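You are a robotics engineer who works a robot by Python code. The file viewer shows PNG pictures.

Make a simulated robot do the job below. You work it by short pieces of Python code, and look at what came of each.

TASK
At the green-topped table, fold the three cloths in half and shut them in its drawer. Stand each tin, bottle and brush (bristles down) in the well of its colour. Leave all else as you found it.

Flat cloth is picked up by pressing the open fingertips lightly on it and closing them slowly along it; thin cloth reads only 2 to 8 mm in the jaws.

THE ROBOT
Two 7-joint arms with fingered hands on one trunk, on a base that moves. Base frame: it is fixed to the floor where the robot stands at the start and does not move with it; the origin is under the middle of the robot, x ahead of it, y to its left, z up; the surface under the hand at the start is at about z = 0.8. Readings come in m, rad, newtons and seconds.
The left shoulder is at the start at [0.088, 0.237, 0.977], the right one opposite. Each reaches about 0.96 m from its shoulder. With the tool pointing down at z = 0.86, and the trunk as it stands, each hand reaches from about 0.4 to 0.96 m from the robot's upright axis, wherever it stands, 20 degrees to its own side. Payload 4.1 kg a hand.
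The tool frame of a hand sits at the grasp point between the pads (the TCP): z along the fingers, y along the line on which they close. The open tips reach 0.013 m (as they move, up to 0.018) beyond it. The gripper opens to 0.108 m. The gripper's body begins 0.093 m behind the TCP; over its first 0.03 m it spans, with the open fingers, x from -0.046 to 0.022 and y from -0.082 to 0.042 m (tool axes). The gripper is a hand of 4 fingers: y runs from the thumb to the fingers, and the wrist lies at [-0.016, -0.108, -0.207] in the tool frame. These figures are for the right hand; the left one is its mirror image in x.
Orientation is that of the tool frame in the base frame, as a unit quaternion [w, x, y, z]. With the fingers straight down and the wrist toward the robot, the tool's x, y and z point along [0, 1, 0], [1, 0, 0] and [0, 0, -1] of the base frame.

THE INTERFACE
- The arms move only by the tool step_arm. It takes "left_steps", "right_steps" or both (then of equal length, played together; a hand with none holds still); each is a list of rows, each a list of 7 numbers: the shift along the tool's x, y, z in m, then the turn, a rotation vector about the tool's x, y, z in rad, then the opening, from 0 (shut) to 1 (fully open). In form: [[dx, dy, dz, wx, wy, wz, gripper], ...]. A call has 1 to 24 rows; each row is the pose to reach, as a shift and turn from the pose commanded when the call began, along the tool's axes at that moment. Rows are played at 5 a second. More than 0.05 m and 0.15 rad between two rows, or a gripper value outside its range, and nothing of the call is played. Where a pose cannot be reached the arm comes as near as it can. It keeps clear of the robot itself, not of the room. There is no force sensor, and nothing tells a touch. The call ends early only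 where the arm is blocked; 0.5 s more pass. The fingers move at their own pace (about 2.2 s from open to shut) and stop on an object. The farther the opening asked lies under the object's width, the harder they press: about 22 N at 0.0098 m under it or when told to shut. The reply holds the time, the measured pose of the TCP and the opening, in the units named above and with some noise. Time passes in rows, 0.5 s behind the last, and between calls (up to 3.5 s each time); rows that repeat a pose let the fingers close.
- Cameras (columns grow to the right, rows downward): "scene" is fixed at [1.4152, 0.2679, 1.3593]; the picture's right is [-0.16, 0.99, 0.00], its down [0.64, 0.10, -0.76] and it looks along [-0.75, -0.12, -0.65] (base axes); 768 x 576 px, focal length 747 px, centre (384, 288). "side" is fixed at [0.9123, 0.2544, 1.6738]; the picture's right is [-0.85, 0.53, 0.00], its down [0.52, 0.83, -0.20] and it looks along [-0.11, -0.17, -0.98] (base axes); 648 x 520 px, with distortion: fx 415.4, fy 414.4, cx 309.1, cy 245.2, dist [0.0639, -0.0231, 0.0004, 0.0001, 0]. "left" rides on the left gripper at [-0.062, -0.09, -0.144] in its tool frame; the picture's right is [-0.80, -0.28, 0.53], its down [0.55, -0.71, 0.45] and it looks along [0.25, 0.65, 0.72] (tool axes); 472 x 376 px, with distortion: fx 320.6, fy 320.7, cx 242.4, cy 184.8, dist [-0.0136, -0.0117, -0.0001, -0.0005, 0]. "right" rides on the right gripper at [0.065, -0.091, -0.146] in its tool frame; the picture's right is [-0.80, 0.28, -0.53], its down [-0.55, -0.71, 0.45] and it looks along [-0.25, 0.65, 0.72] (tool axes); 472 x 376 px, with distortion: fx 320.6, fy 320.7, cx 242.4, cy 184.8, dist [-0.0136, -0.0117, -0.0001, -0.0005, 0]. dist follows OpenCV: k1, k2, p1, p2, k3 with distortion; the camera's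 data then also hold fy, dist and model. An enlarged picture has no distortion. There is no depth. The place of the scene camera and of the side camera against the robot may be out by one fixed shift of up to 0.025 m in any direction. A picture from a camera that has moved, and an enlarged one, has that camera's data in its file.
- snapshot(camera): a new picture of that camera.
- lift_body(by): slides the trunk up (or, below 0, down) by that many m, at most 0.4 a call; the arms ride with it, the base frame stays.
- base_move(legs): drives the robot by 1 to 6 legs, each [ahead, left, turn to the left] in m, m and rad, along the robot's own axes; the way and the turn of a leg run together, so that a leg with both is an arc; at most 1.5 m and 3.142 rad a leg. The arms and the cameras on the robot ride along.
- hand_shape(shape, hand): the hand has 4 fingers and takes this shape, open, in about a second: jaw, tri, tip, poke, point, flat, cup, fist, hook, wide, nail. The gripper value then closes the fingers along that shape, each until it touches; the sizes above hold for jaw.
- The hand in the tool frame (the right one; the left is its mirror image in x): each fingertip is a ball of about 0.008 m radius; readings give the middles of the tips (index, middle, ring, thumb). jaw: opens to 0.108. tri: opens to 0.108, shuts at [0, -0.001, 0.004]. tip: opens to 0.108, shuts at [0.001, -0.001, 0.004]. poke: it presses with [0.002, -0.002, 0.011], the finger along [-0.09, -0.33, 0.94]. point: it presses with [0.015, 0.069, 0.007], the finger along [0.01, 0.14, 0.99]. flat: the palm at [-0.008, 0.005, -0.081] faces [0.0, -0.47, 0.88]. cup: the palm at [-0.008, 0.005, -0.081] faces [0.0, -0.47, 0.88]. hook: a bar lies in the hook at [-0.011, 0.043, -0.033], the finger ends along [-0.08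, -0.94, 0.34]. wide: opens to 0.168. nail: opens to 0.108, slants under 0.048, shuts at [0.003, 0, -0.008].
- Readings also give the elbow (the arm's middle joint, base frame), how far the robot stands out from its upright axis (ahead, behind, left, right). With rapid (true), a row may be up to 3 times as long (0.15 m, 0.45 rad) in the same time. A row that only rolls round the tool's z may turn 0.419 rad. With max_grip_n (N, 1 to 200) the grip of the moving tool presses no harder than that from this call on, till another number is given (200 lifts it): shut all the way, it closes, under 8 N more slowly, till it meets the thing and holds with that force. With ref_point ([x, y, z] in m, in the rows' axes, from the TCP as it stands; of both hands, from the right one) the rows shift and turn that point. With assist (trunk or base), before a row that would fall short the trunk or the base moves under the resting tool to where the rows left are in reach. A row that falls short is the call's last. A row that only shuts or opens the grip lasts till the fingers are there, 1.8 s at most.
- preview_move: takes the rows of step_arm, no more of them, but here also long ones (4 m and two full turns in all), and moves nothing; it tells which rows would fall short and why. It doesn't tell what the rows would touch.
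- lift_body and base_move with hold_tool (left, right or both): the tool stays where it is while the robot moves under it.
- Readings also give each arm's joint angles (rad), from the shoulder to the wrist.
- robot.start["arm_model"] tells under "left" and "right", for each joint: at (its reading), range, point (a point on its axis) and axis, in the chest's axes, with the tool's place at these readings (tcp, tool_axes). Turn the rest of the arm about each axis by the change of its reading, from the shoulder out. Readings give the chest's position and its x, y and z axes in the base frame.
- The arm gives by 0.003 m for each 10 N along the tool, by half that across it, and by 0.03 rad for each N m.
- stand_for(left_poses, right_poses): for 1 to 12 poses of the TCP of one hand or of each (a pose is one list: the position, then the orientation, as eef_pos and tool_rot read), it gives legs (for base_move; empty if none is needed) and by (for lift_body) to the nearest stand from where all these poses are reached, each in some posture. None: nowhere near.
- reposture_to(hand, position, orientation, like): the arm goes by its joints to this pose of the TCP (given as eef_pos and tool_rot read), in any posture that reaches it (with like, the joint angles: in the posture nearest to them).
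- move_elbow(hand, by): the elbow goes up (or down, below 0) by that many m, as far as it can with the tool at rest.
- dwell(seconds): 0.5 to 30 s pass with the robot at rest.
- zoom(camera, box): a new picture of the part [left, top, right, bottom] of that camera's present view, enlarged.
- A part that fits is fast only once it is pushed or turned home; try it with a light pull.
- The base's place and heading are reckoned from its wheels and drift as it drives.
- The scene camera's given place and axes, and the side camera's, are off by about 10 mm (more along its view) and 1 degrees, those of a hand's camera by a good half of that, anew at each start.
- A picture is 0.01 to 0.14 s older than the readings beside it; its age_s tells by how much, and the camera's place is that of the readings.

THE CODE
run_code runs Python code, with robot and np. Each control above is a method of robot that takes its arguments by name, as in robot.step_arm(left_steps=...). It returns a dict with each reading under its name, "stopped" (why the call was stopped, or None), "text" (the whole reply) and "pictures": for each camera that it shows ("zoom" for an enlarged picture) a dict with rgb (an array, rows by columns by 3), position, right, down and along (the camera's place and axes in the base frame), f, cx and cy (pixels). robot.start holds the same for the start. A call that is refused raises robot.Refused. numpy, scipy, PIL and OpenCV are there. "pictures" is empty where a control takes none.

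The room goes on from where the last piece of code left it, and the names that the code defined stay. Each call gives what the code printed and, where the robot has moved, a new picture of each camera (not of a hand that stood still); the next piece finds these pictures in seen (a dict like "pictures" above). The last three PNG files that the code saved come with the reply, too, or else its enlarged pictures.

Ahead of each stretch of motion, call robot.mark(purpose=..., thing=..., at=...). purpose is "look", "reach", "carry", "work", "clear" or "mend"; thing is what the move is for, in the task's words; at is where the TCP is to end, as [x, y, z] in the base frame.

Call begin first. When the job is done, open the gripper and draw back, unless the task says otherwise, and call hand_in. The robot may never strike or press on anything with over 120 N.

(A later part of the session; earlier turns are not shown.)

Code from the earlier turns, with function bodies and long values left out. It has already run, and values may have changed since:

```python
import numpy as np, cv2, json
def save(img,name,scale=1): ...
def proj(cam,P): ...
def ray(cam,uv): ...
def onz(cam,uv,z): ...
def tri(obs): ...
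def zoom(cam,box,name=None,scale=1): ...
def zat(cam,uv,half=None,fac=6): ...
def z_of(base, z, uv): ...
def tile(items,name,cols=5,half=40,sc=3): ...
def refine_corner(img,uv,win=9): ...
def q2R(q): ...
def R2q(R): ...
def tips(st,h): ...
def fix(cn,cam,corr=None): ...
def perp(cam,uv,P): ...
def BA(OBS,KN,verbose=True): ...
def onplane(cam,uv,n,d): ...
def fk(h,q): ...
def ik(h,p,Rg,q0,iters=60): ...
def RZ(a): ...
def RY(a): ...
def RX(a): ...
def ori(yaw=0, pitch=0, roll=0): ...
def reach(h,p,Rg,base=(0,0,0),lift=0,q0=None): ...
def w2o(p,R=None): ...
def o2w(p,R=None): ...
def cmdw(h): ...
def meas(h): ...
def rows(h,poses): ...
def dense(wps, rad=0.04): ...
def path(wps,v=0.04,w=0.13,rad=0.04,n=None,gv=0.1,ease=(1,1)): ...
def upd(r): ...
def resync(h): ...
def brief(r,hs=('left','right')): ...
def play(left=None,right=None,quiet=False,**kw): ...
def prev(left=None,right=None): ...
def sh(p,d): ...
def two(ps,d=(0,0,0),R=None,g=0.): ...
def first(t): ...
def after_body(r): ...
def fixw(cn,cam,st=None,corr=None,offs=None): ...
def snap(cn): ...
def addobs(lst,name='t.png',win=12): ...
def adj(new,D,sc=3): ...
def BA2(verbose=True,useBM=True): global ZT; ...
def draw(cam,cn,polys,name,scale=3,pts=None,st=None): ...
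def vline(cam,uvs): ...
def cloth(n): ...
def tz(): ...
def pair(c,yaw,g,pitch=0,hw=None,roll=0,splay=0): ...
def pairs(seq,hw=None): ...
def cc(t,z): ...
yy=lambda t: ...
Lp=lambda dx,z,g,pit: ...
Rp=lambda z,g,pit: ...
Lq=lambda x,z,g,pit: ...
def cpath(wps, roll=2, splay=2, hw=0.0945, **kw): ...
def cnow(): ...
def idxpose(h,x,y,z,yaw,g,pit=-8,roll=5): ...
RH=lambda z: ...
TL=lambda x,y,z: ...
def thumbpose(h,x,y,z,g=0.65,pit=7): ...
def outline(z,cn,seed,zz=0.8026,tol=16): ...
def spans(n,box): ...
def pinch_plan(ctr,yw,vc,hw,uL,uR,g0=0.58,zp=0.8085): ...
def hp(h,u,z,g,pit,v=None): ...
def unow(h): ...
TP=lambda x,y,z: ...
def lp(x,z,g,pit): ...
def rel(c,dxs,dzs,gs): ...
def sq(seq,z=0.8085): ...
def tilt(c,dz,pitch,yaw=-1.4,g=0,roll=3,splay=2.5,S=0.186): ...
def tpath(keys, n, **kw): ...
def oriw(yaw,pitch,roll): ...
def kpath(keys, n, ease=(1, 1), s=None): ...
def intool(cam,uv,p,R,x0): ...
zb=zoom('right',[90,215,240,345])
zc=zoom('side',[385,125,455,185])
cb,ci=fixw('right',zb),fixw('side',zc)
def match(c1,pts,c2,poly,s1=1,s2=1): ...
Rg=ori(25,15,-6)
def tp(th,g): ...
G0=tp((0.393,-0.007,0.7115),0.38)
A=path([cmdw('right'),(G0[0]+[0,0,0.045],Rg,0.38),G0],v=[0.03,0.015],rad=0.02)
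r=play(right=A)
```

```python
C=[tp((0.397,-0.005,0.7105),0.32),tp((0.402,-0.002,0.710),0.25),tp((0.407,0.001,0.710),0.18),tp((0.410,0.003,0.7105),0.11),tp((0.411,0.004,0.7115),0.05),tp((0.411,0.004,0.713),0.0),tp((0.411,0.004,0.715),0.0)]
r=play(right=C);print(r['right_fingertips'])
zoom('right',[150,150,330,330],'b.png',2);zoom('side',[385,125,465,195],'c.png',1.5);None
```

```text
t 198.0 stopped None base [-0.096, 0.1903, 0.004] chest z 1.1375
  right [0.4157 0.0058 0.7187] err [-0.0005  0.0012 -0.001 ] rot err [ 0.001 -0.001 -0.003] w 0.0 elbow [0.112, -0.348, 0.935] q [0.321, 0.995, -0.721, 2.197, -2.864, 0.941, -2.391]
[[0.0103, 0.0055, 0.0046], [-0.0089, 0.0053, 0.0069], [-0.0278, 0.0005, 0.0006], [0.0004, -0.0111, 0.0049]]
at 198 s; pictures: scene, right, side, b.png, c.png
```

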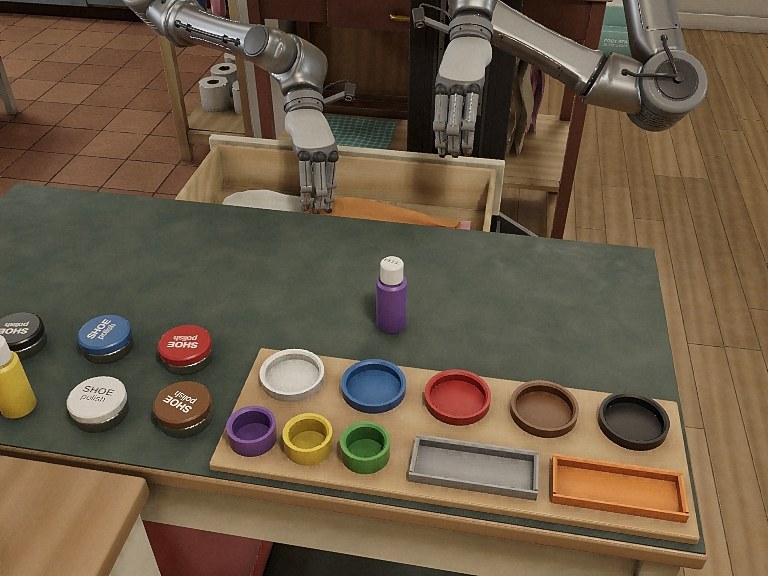

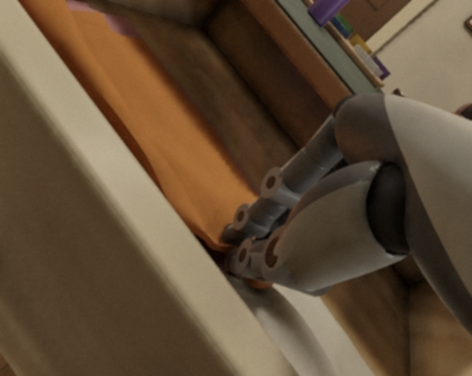

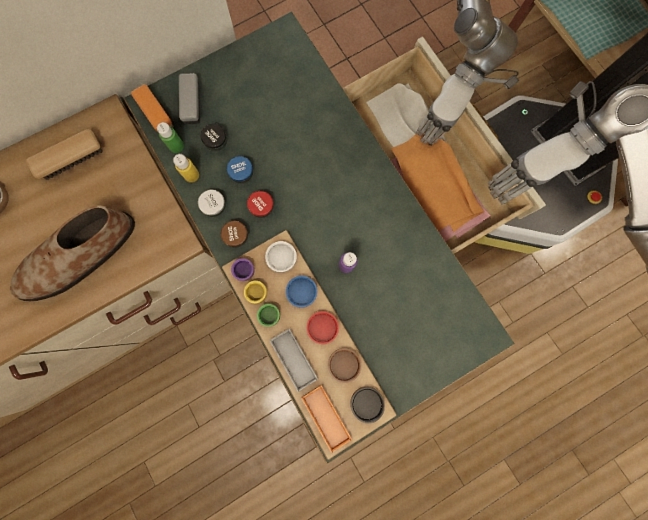

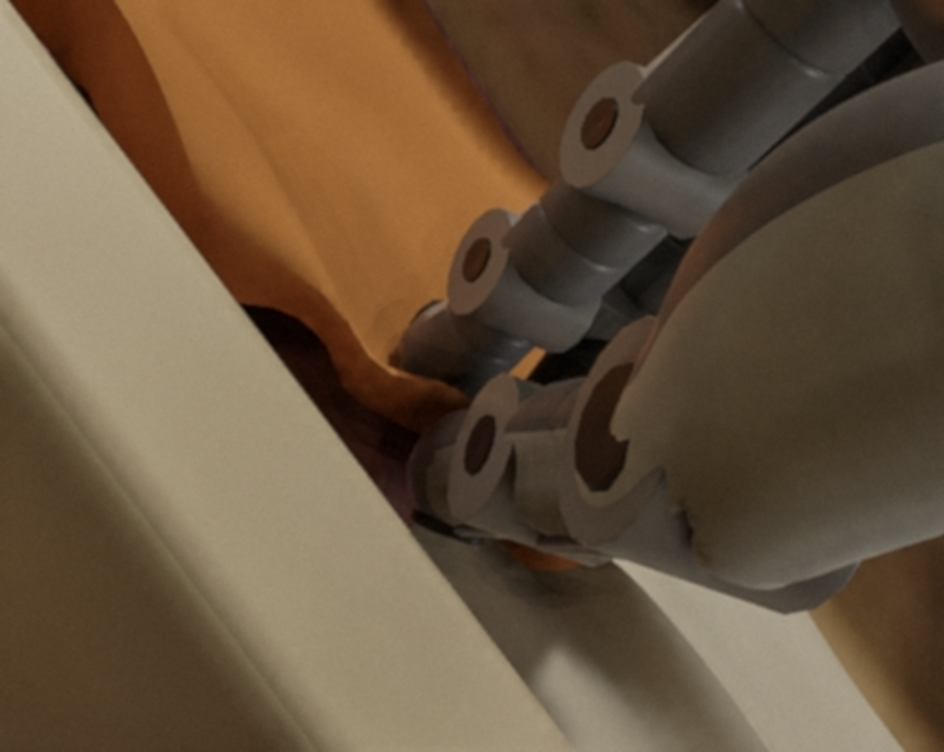

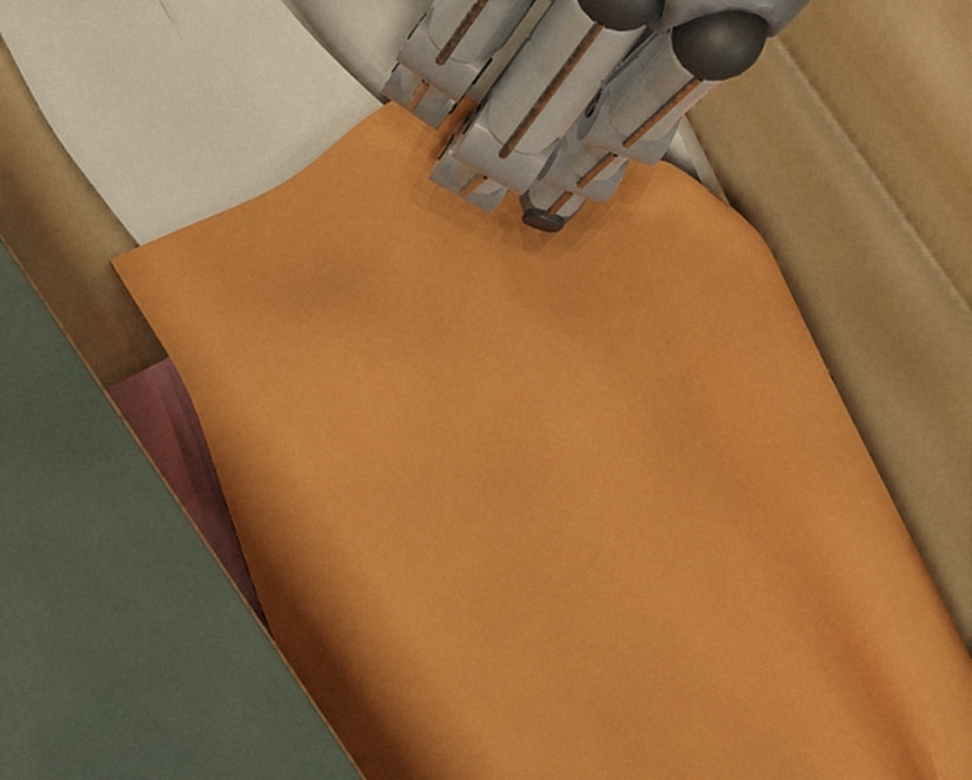

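```python
p0=cmdw('right')[0]
A=path([cmdw('right'),(p0+[0.004,0.002,0.03],Rg,0),(np.array([0.445,0.02,0.795]),ori(25,15,-6),0)],v=[0.012,0.016],rad=0.02)
t=prev(right=A);print(len(A),t)
if t.startswith('every'):
    r=play(right=A);print(r['right_fingertips'])
    zoom('right',[30,60,330,376],'b.png',2);zoom('side',[375,100,515,255],'c.png',1.5);zoom('left',[250,60,472,350],'a.png',2)
```

```text
8 every row is in reach
right fingertips at the last pose, as now bent (base frame): [[0.445, 0.035, 0.789], [0.455, 0.018, 0.791], [0.456, 0.0, 0.797], [0.438, 0.022, 0.788]]
t 200.6 stopped None base [-0.096, 0.1903, 0.004] chest z 1.1379
  right [0.4448 0.0209 0.7948] err [-0.0002  0.0009 -0.0002] rot err [ 0.001 -0.001 -0.003] w 0.0 elbow [0.159, -0.343, 0.963] q [0.482, 1.004, -0.665, 2.238, -2.684, 1.086, -2.419]
[[0.0089, 0.0034, 0.0051], [-0.0066, 0.0047, 0.0061], [-0.0272, 0.0, 0.0001], [0.0005, -0.0087, 0.0044]]
at 201 s; pictures: scene, right, side, b.png, c.png, a.png
```

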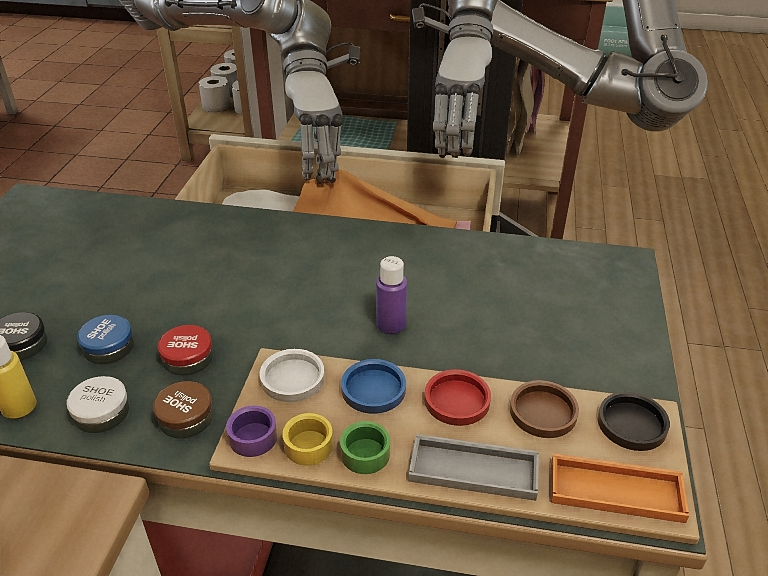

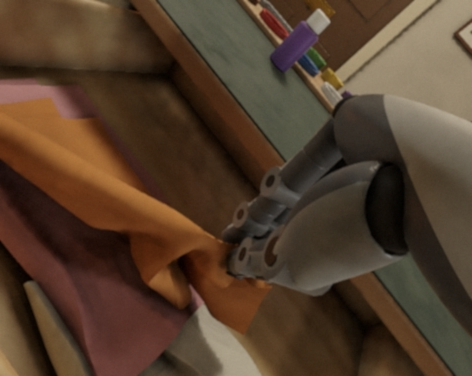

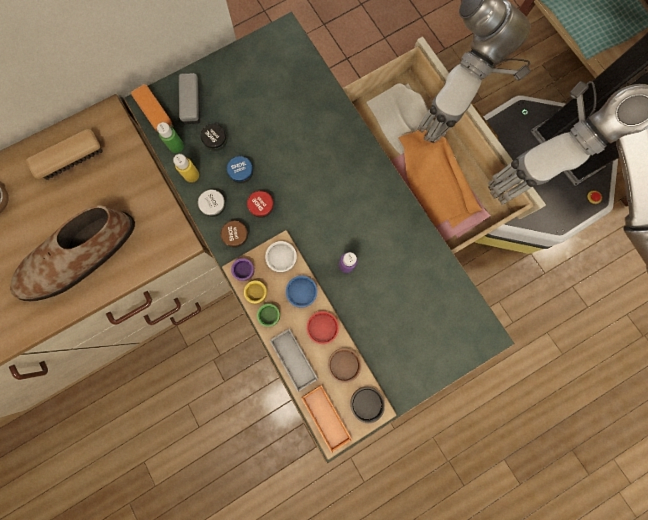

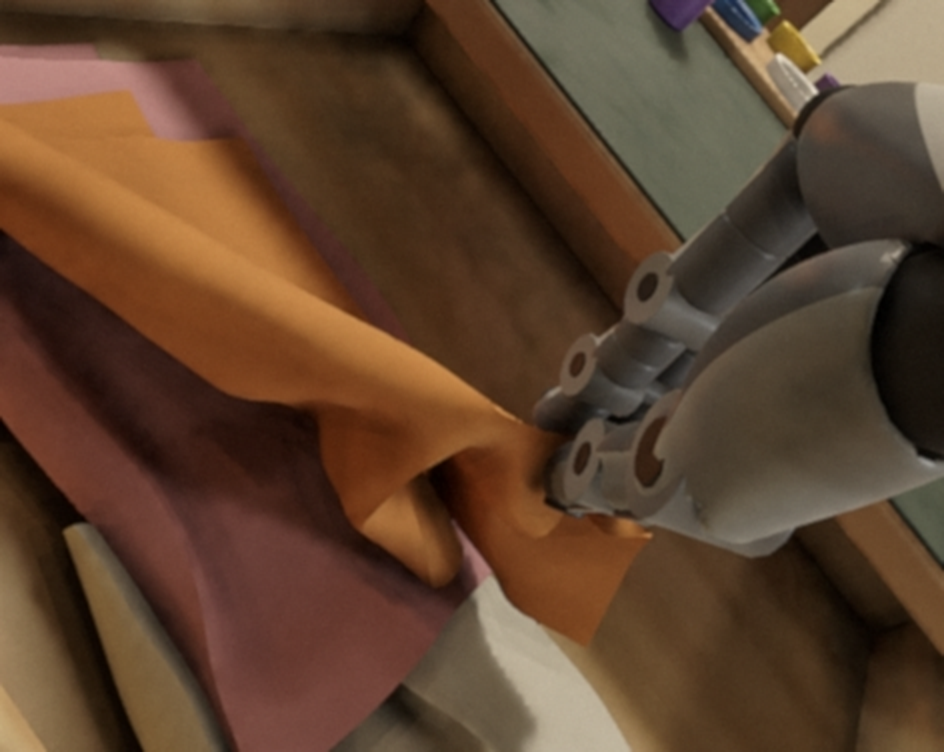

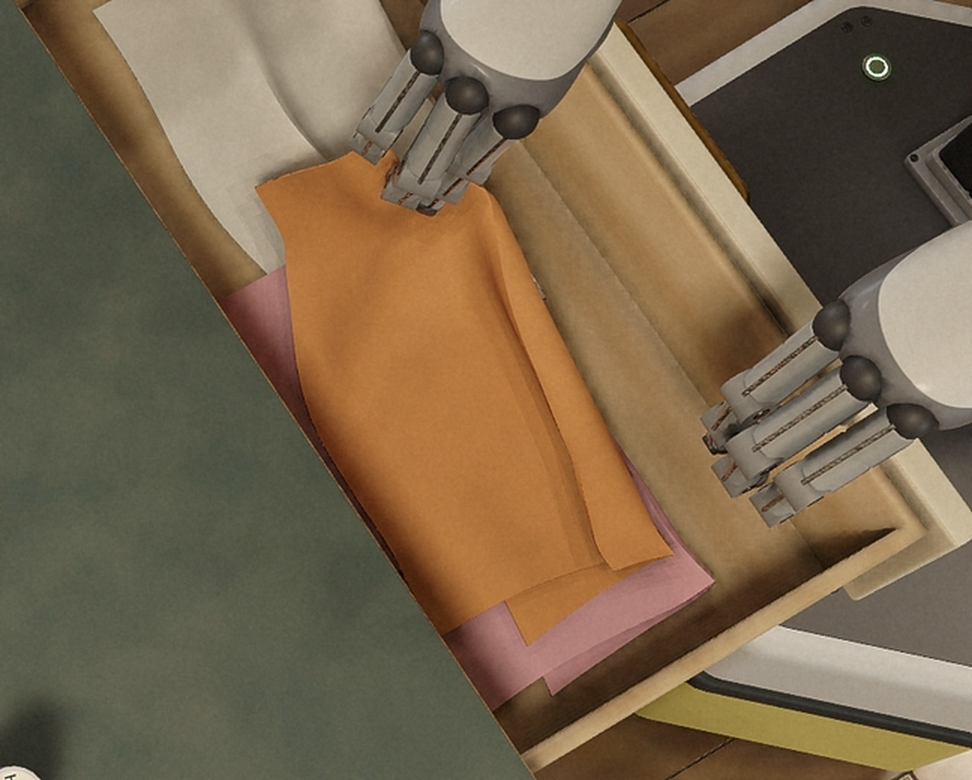

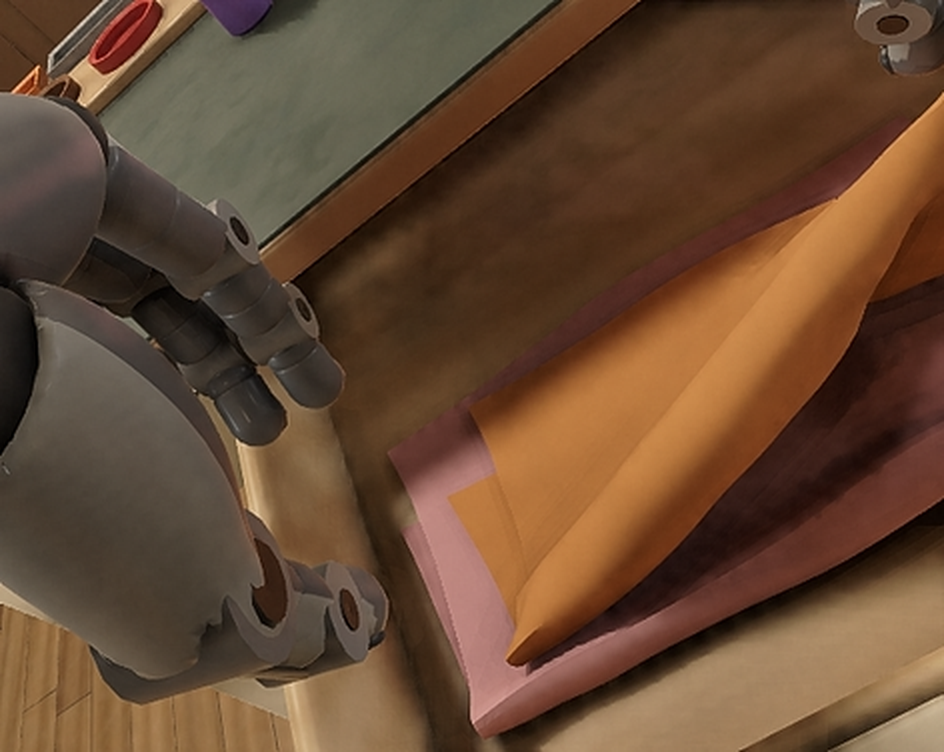

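```python
b=zoom('right',[120,210,280,340],'b.png',2);zoom('left',[400,80,472,200],'a.png',2);zoom('scene',[280,160,400,230],'c.png',1.3);None
```

```text
at 201 s; pictures: b.png, a.png, c.png
```

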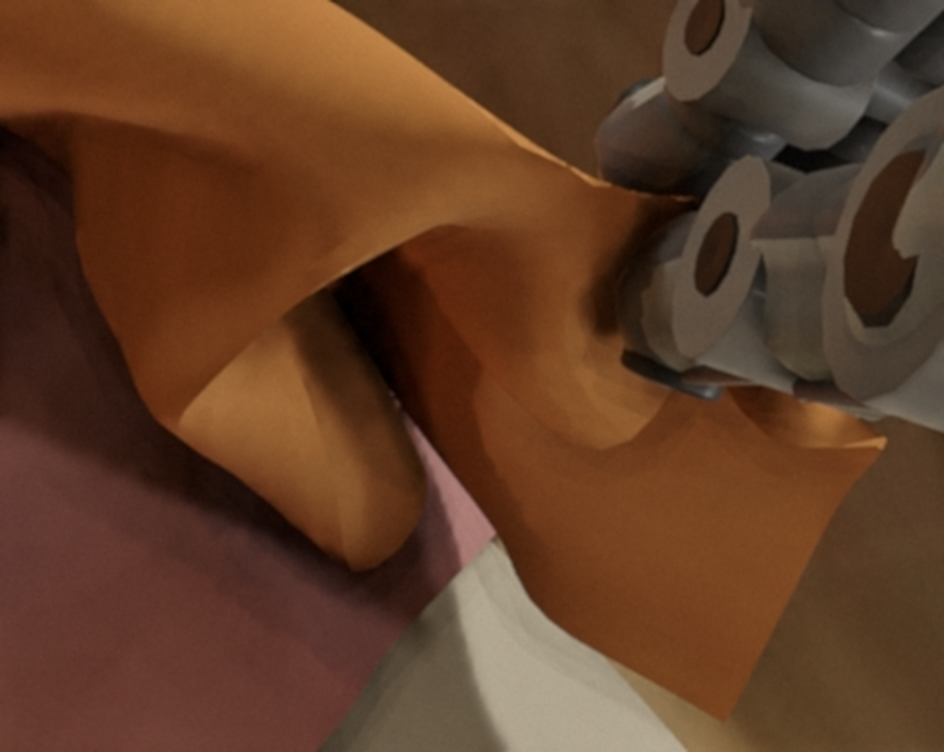

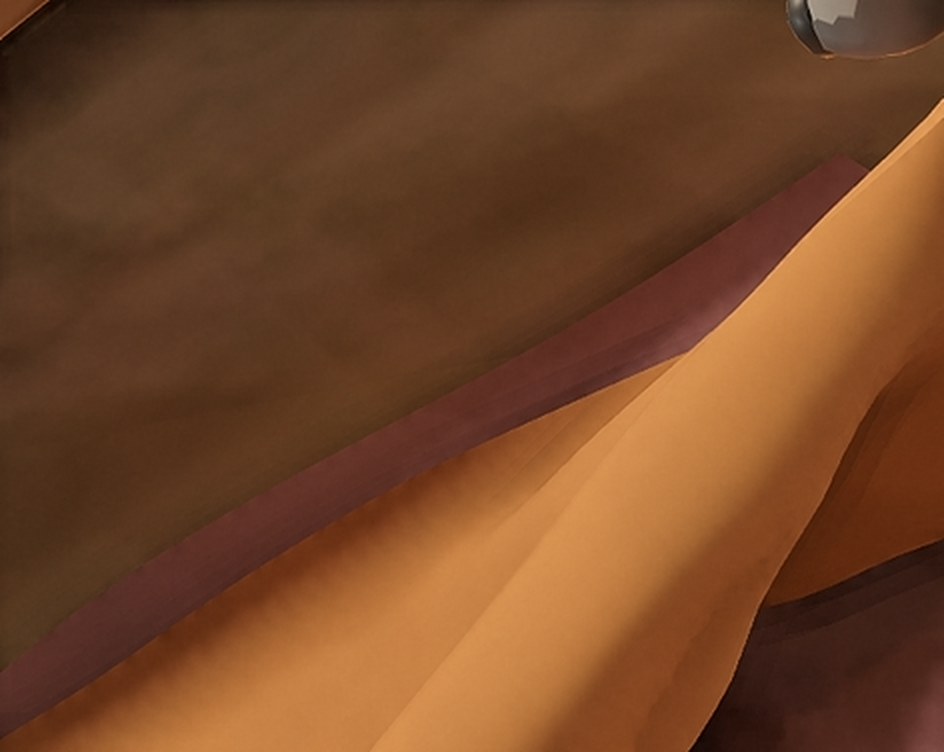

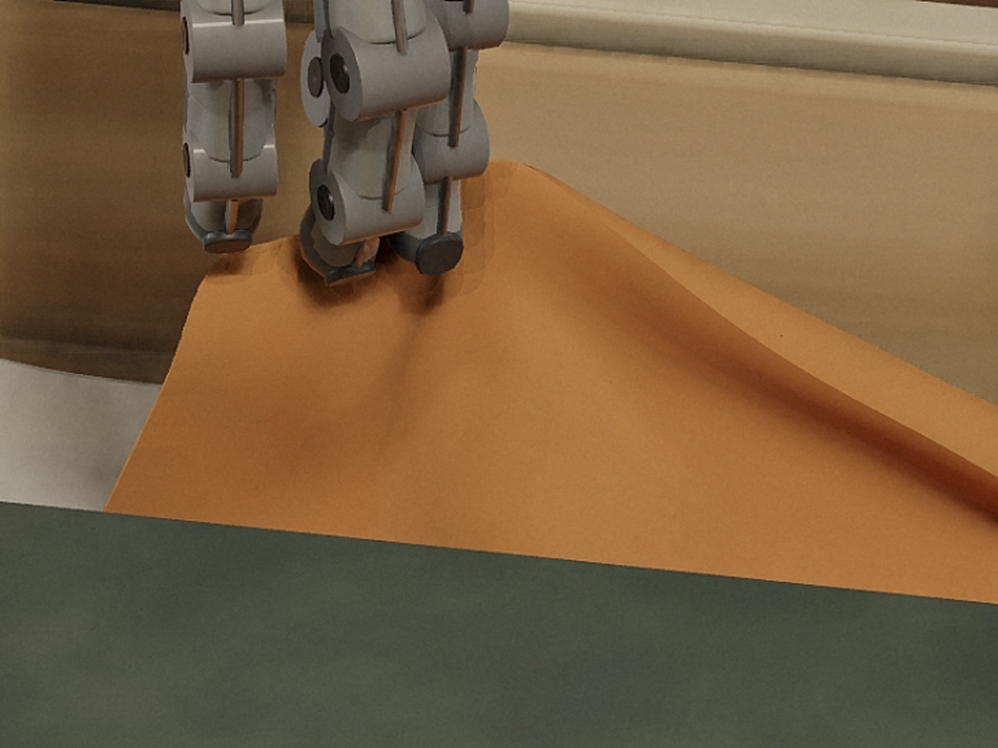

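```python
za=zoom('left',[290,170,450,310],'a.png',2);zc=zoom('side',[435,160,505,230],'c.png',1.5);zs=zoom('scene',[360,180,480,250],'b.png',1.3)
```

```text
at 201 s; pictures: a.png, c.png, b.png
```

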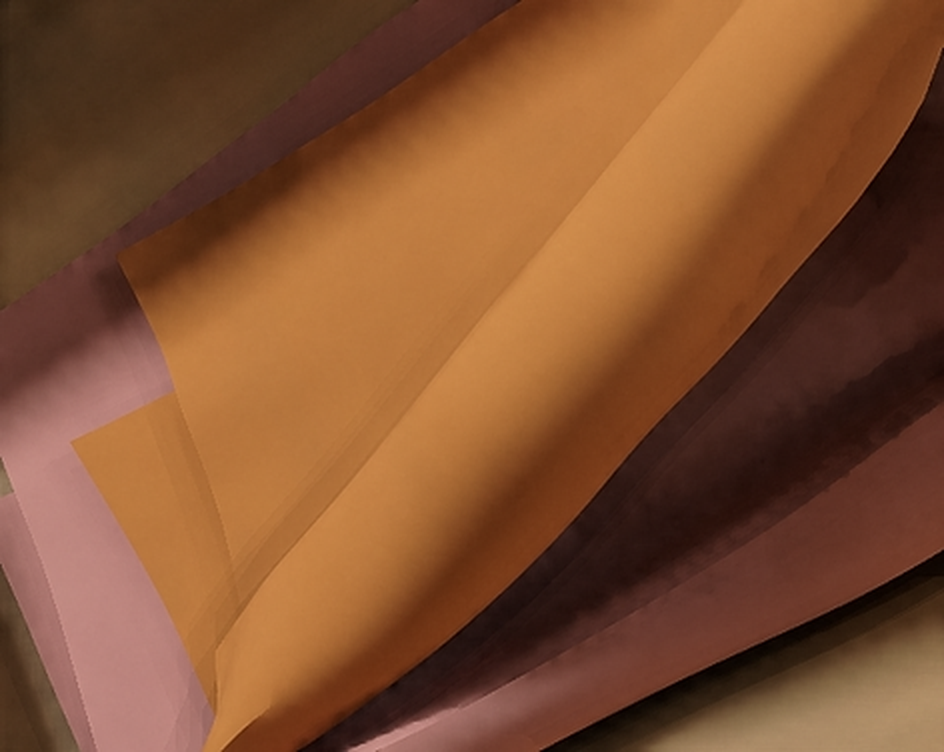

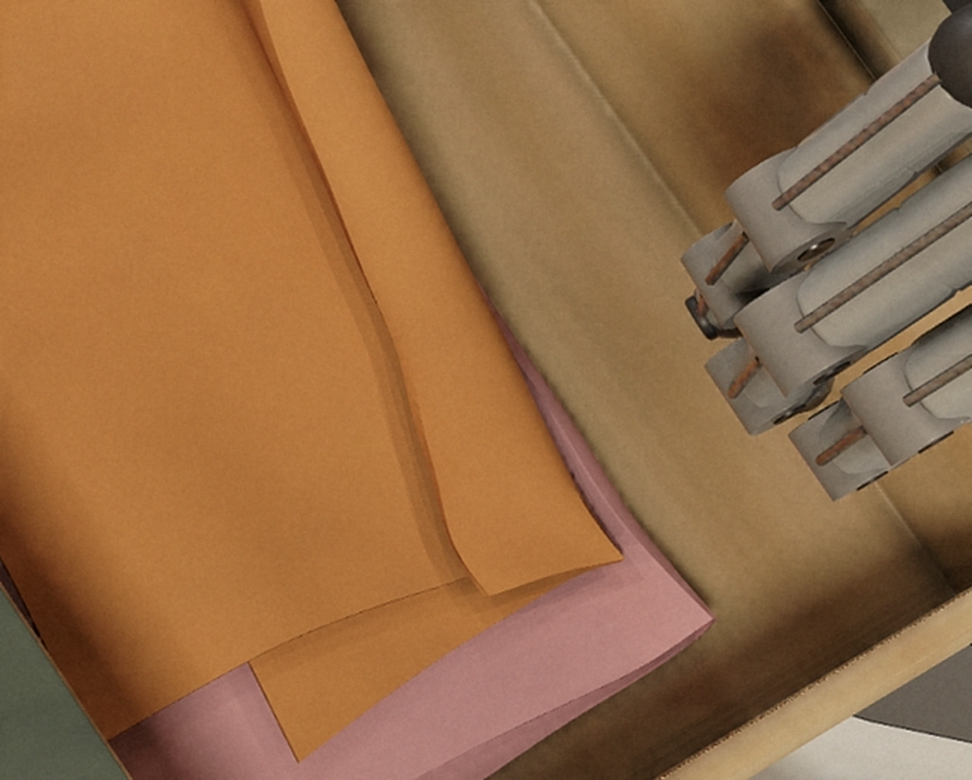

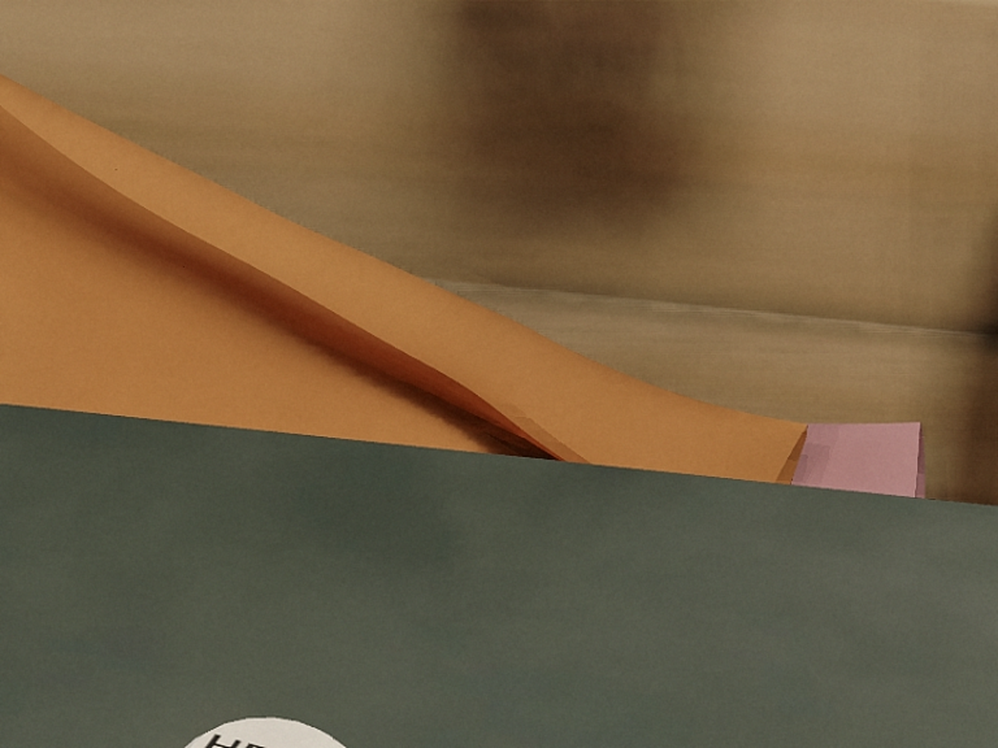

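```python
ca,ci,cs=fixw('left',za),fixw('side',zc),fixw('scene',zs)
print('back tip',tri([(ci,np.array((622,559))/1.5),(cs,np.array((808,424))/1.3)]))
print('crest');match(cs,[(300,310),(380,345),(450,382),(510,420),(560,455)],ci,[(250,0),(290,110),(345,230),(380,310),(420,420),(450,530),(490,595)],1.3,1.5)
print('back');match(cs,[(400,268),(500,318),(600,370),(700,405)],ci,[(335,0),(400,125),(480,285),(560,450),(622,559)],1.3,1.5)
print('back low');match(ca,[(850,210),(720,355),(600,490),(480,605),(360,705)],ci,[(335,0),(400,125),(480,285),(560,450),(622,559)],2,1.5)
print('crest2');match(ca,[(600,175),(480,320),(360,465),(270,570),(220,650)],ci,[(250,0),(290,110),(345,230),(380,310),(420,420),(450,530),(490,595)],2,1.5)
print('fl',onz(ca,np.array((118,257))/2,0.697),'nl',tri([(ca,np.array((71,441))/2),(ci,np.array((299,763))/1.5)]))
```

```text
back tip (array([0.4111, 0.2267, 0.7079]), [4.633604754029598e-05, 4.633604754025852e-05])
crest
(300, 310) [0.4313 0.1305 0.737 ] 0.0003
(380, 345) [0.4319 0.146  0.7311] 0.0003
(450, 382) [0.4324 0.1598 0.7245] 0.0004
(510, 420) [0.432  0.1711 0.7168] 0.0004
(560, 455) [0.4319 0.1808 0.7098] 0.0005
back
(400, 268) [0.4121 0.1472 0.7359] 0.0001
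(500, 318) [0.4101 0.1661 0.7253] 0.0008
(600, 370) [0.4086 0.1863 0.7144] 0.0004
(700, 405) [0.409  0.206  0.7087] 0.0005
back low
(850, 210) [0.4087 0.099  0.7454] 0.0004
(720, 355) [0.4073 0.1228 0.735 ] 0.0002
(600, 490) [0.4059 0.1463 0.7242] 0.0006
(480, 605) [0.4057 0.1712 0.7144] 0.0005
(360, 705) [0.4064 0.196  0.7064] 0.0
crest2
(600, 175) [0.4335 0.1189 0.7468] 0.0005
(480, 320) [0.4331 0.1453 0.7339] 0.0002
(360, 465) [0.4336 0.1742 0.7183] 0.0003
(270, 570) [0.4359 0.1991 0.7029] 0.0002
(220, 650) [0.4336 0.2155 0.6941] 0.0001
fl [[0.5181 0.1965 0.697 ]] nl (array([0.4909, 0.2256, 0.6907]), [0.0006477029047865518, 0.0006477029047864495])
at 201 s; pictures: none, as the robot has not moved
```

```python
print([ (j['range']) for j in robot.start['arm_model']['right']['joints']] if 'joints' in robot.start['arm_model']['right'] else robot.start['arm_model']['right'].keys())
A=path([cmdw('right'),(np.array([0.455,0.05,0.865]),ori(50,12,-4),0)],v=0.016,w=0.09)
t=prev(right=A);print(len(A),t)
```

```text
dict_keys(['at', 'range', 'point', 'axis', 'slides', 'tcp', 'tool_axes'])
7 every row is in reach
right fingertips at the last pose, as now bent (base frame): [[0.451, 0.063, 0.86], [0.463, 0.055, 0.86], [0.475, 0.037, 0.866], [0.449, 0.049, 0.859]]
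at 201 s; pictures: scene, side
```

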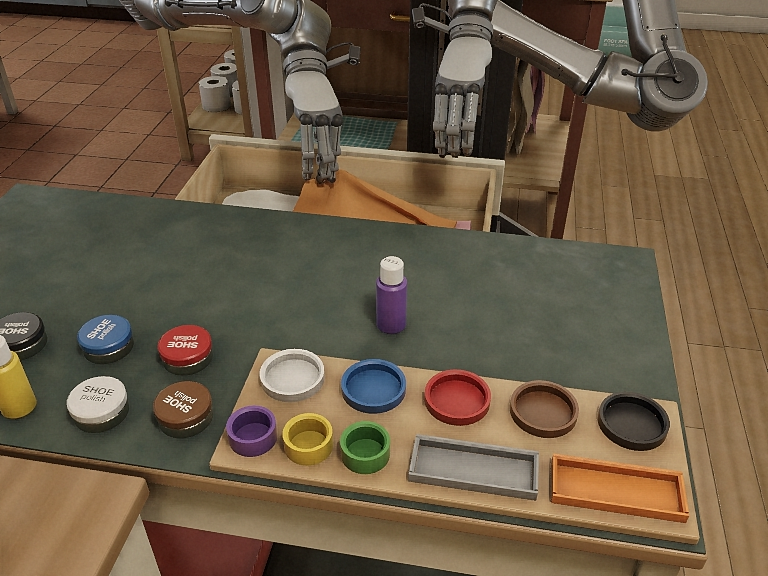

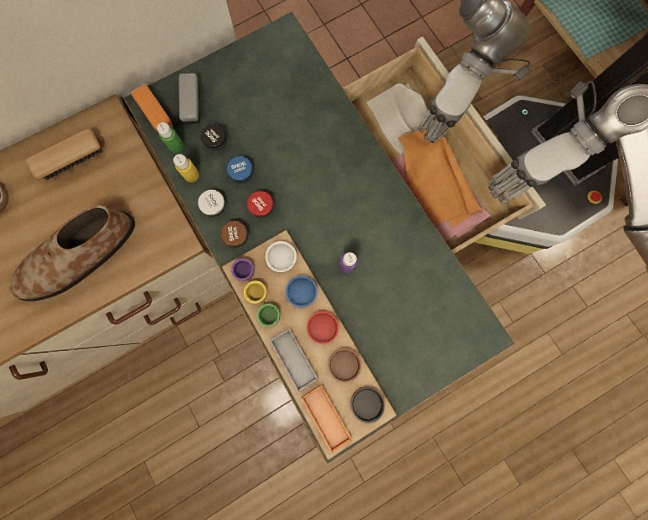

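```python
A=path([cmdw('right'),(np.array([0.45,0.038,0.835]),ori(38,13,-5),0),(np.array([0.455,0.06,0.865]),ori(50,12,-4),0)],v=0.018,w=0.1)
r=play(right=A);print(r['right_fingertips'])
zoom('right',[10,60,330,376],'b.png',2);zoom('side',[375,100,515,255],'c.png',1.5);zoom('left',[250,40,472,350],'a.png',2);None
```

```text
t 203.4 stopped None base [-0.096, 0.1903, 0.004] chest z 1.1384
  right [0.4545 0.0618 0.8645] err [-0.0005  0.0018 -0.0005] rot err [-0.     0.002  0.003] w 0.0 elbow [0.215, -0.35, 1.059] q [0.815, 1.138, -0.873, 2.061, -2.042, 0.773, -2.915]
[[0.0089, 0.0034, 0.0051], [-0.007, 0.0055, 0.0065], [-0.0272, 0.0, 0.0001], [0.0005, -0.0087, 0.0044]]
at 203 s; pictures: scene, right, side, b.png, c.png, a.png
```

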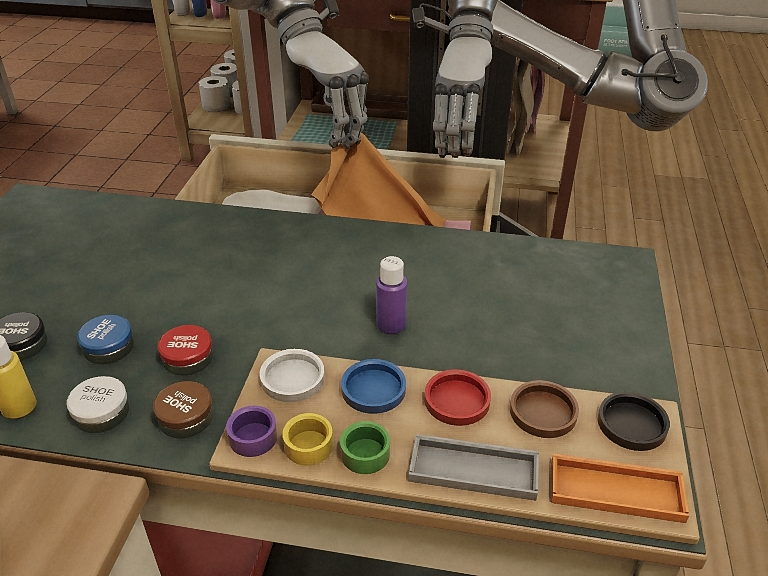

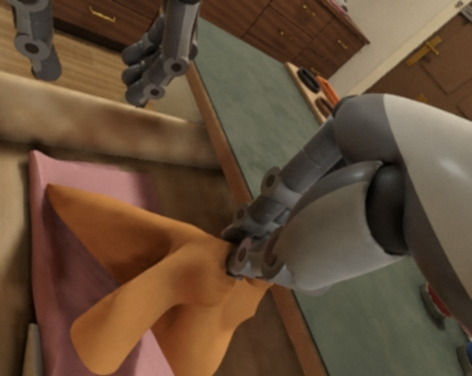

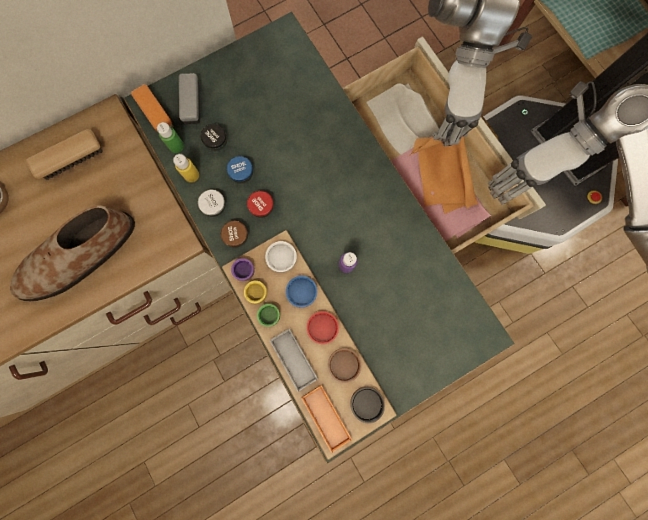

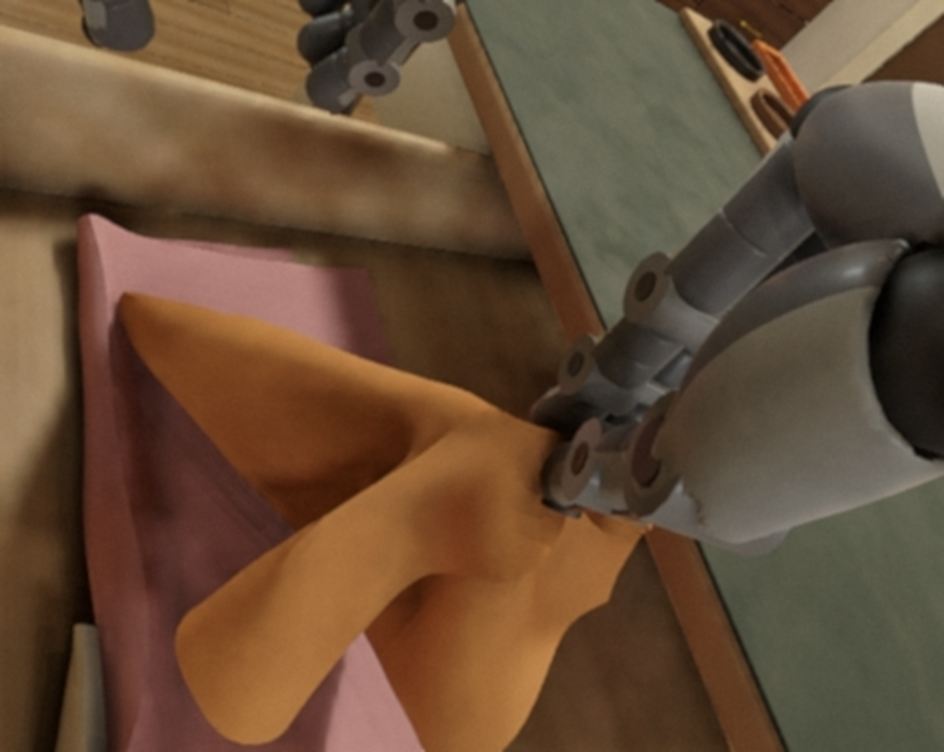

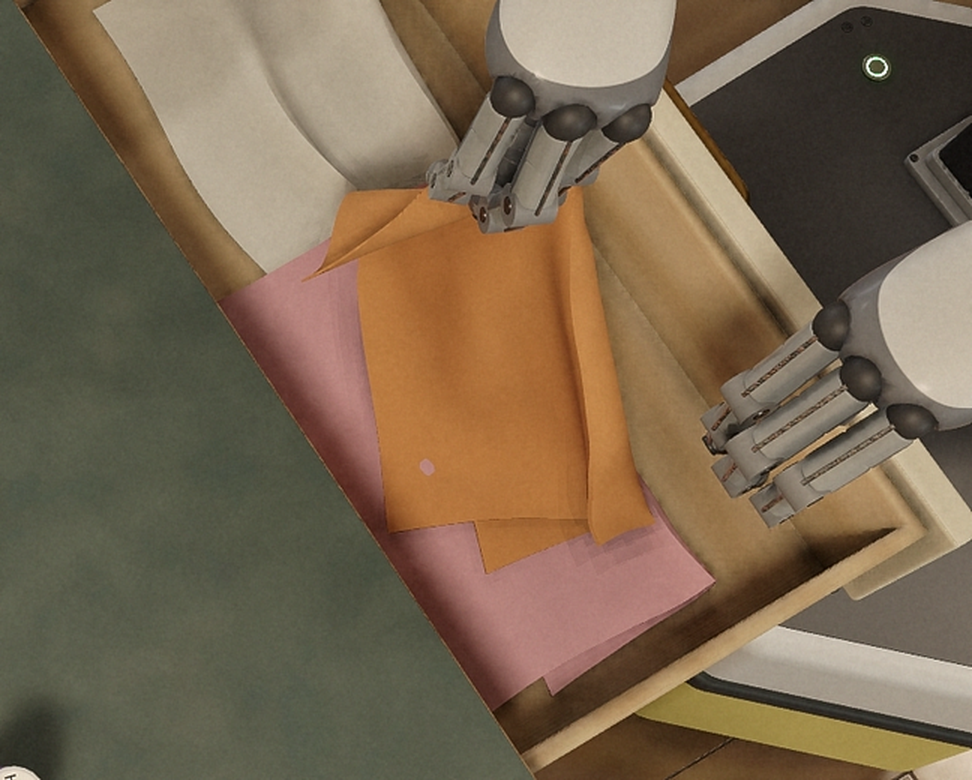

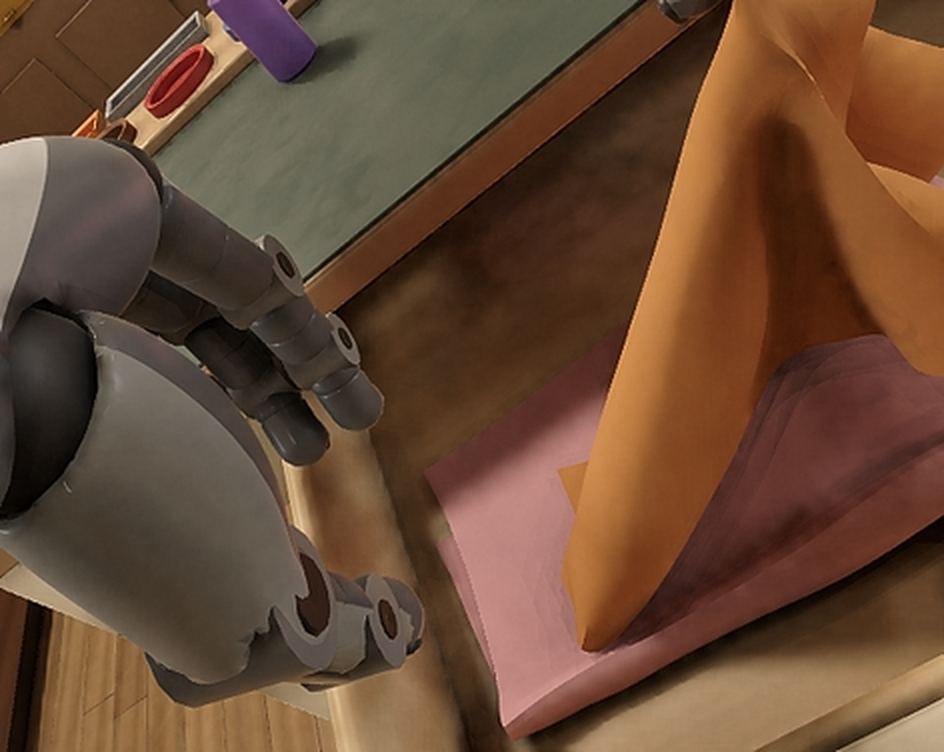

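```python
b=zoom('right',[50,230,290,376],'b.png',2);s_=zoom('scene',[290,130,460,240],'c.png',1.3);a=zoom('left',[380,40,472,220],'a.png',2)
```

```text
at 203 s; pictures: b.png, c.png, a.png
```

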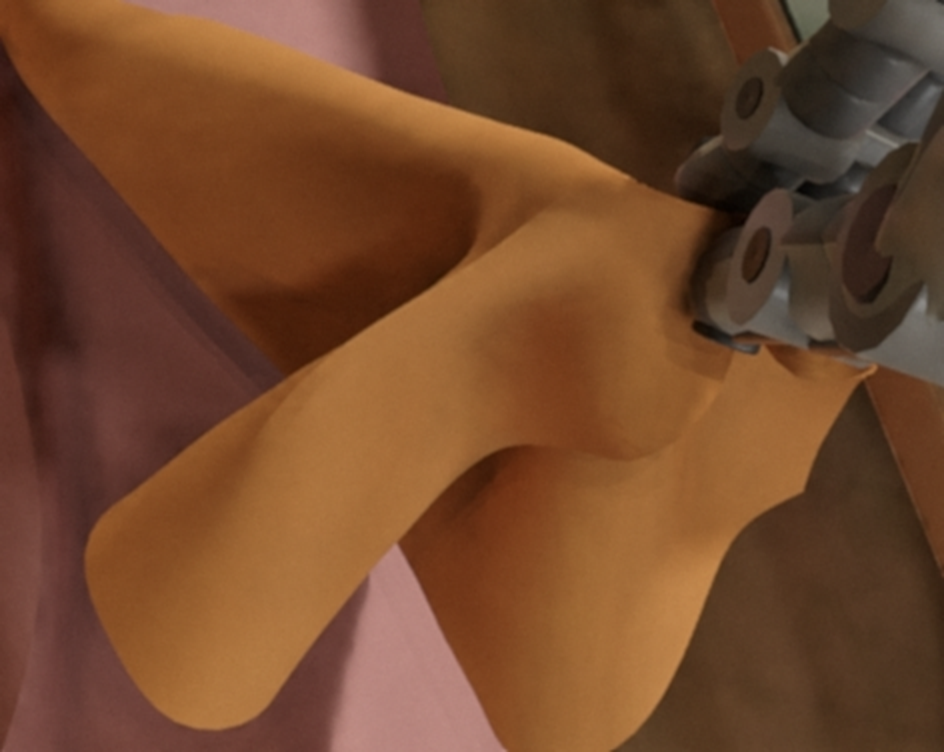

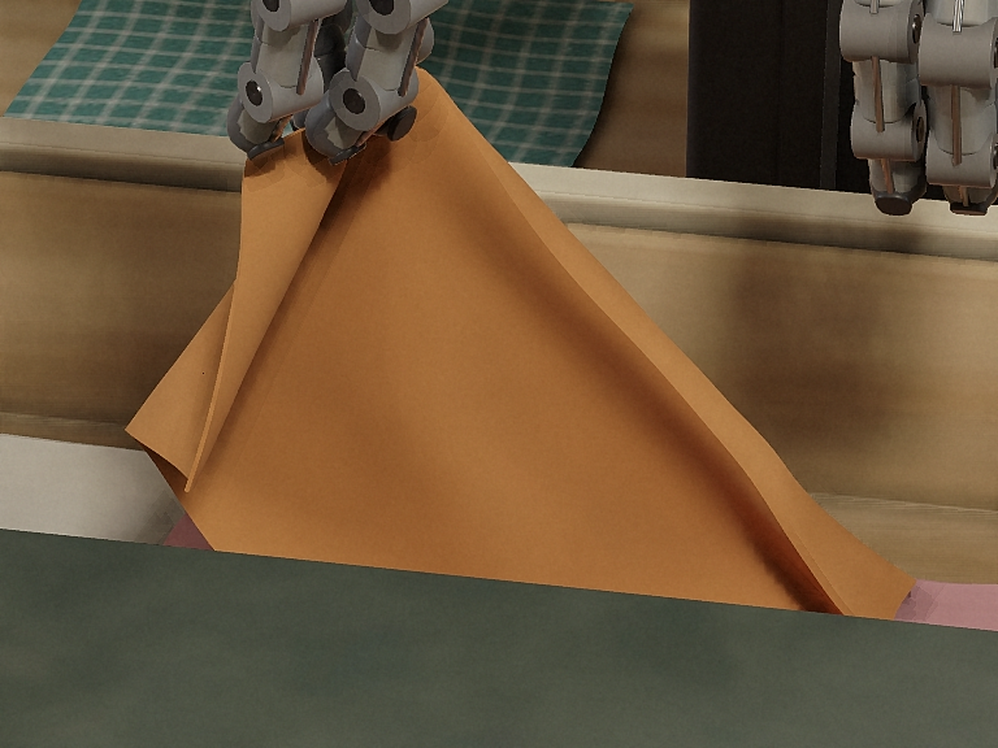

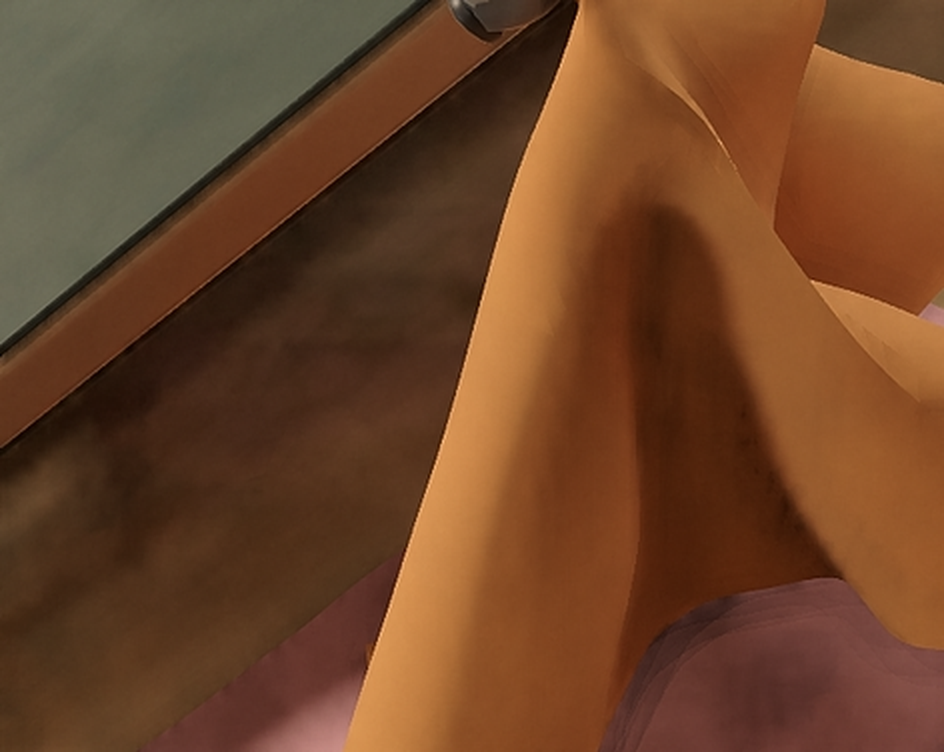

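```python
zsi=zoom('side',[375,100,515,255]);ci,cb,cs=fixw('side',zsi),fixw('right',b),fixw('scene',s_)
zr=zoom('right',[10,60,330,376]);cr=fixw('right',zr);zl=zoom('left',[250,40,472,350]);cl=fixw('left',zl)
fr=tri([(ci,np.array((303,281))/1.5),(cs,np.array((188,490))/1.3),(cb,np.array((804,492))/2)]);print('fr',fr)
F=tri([(cs,np.array((245,178))/1.3),(cb,np.array((875,372))/2)]);print('F',F,np.linalg.norm(F[0]-fr[0]))
print('far flute',tri([(ci,np.array((348,193))/1.5),(cs,np.array((125,431))/1.3)]))
T1=tri([(ci,np.array((654,520))/1.5),(cs,np.array((915,580))/1.3),(cr,np.array((123,295))/2)]);print('T1',T1)
print('M',tri([(ci,np.array((602,546))/1.5),(cl,np.array((562,575))/2)]))
print('fl',onz(ci,np.array((390,532))/1.5,0.697),'nl',tri([(ci,np.array((487,573))/1.5),(cl,np.array((558,468))/2)]))
print('pinch',meas('right')[0],np.linalg.norm(meas('right')[0]-fr[0]),np.linalg.norm(meas('right')[0]-T1[0]))
```

```text
fr (array([0.5183, 0.0332, 0.7874]), [0.0010702586258744238, 0.0007824825402994725, 0.0017500376068018905])
F (array([0.4773, 0.0412, 0.8521]), [0.001090596059239979, 0.0010905960592399917]) 0.07708430290818624
far flute (array([0.4671, 0.0048, 0.7698]), [4.625414770834321e-06, 4.625414770800039e-06])
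T1 (array([0.4077, 0.2077, 0.7051]), [0.00018143587369401346, 0.0007790602918274996, 0.0008306765200111793])
M (array([0.436 , 0.2034, 0.7028]), [0.001468508559439812, 0.001468508559439765])
fl [[0.5167 0.1436 0.697 ]] nl (array([0.4863, 0.1845, 0.6914]), [0.0010502901575587397, 0.0010502901575586891])
pinch [0.4545 0.0618 0.8645] 0.10406701556498443 0.2210744847900186
at 203 s; pictures: 458_zoom.png, 459_zoom.png, 460_zoom.png
```

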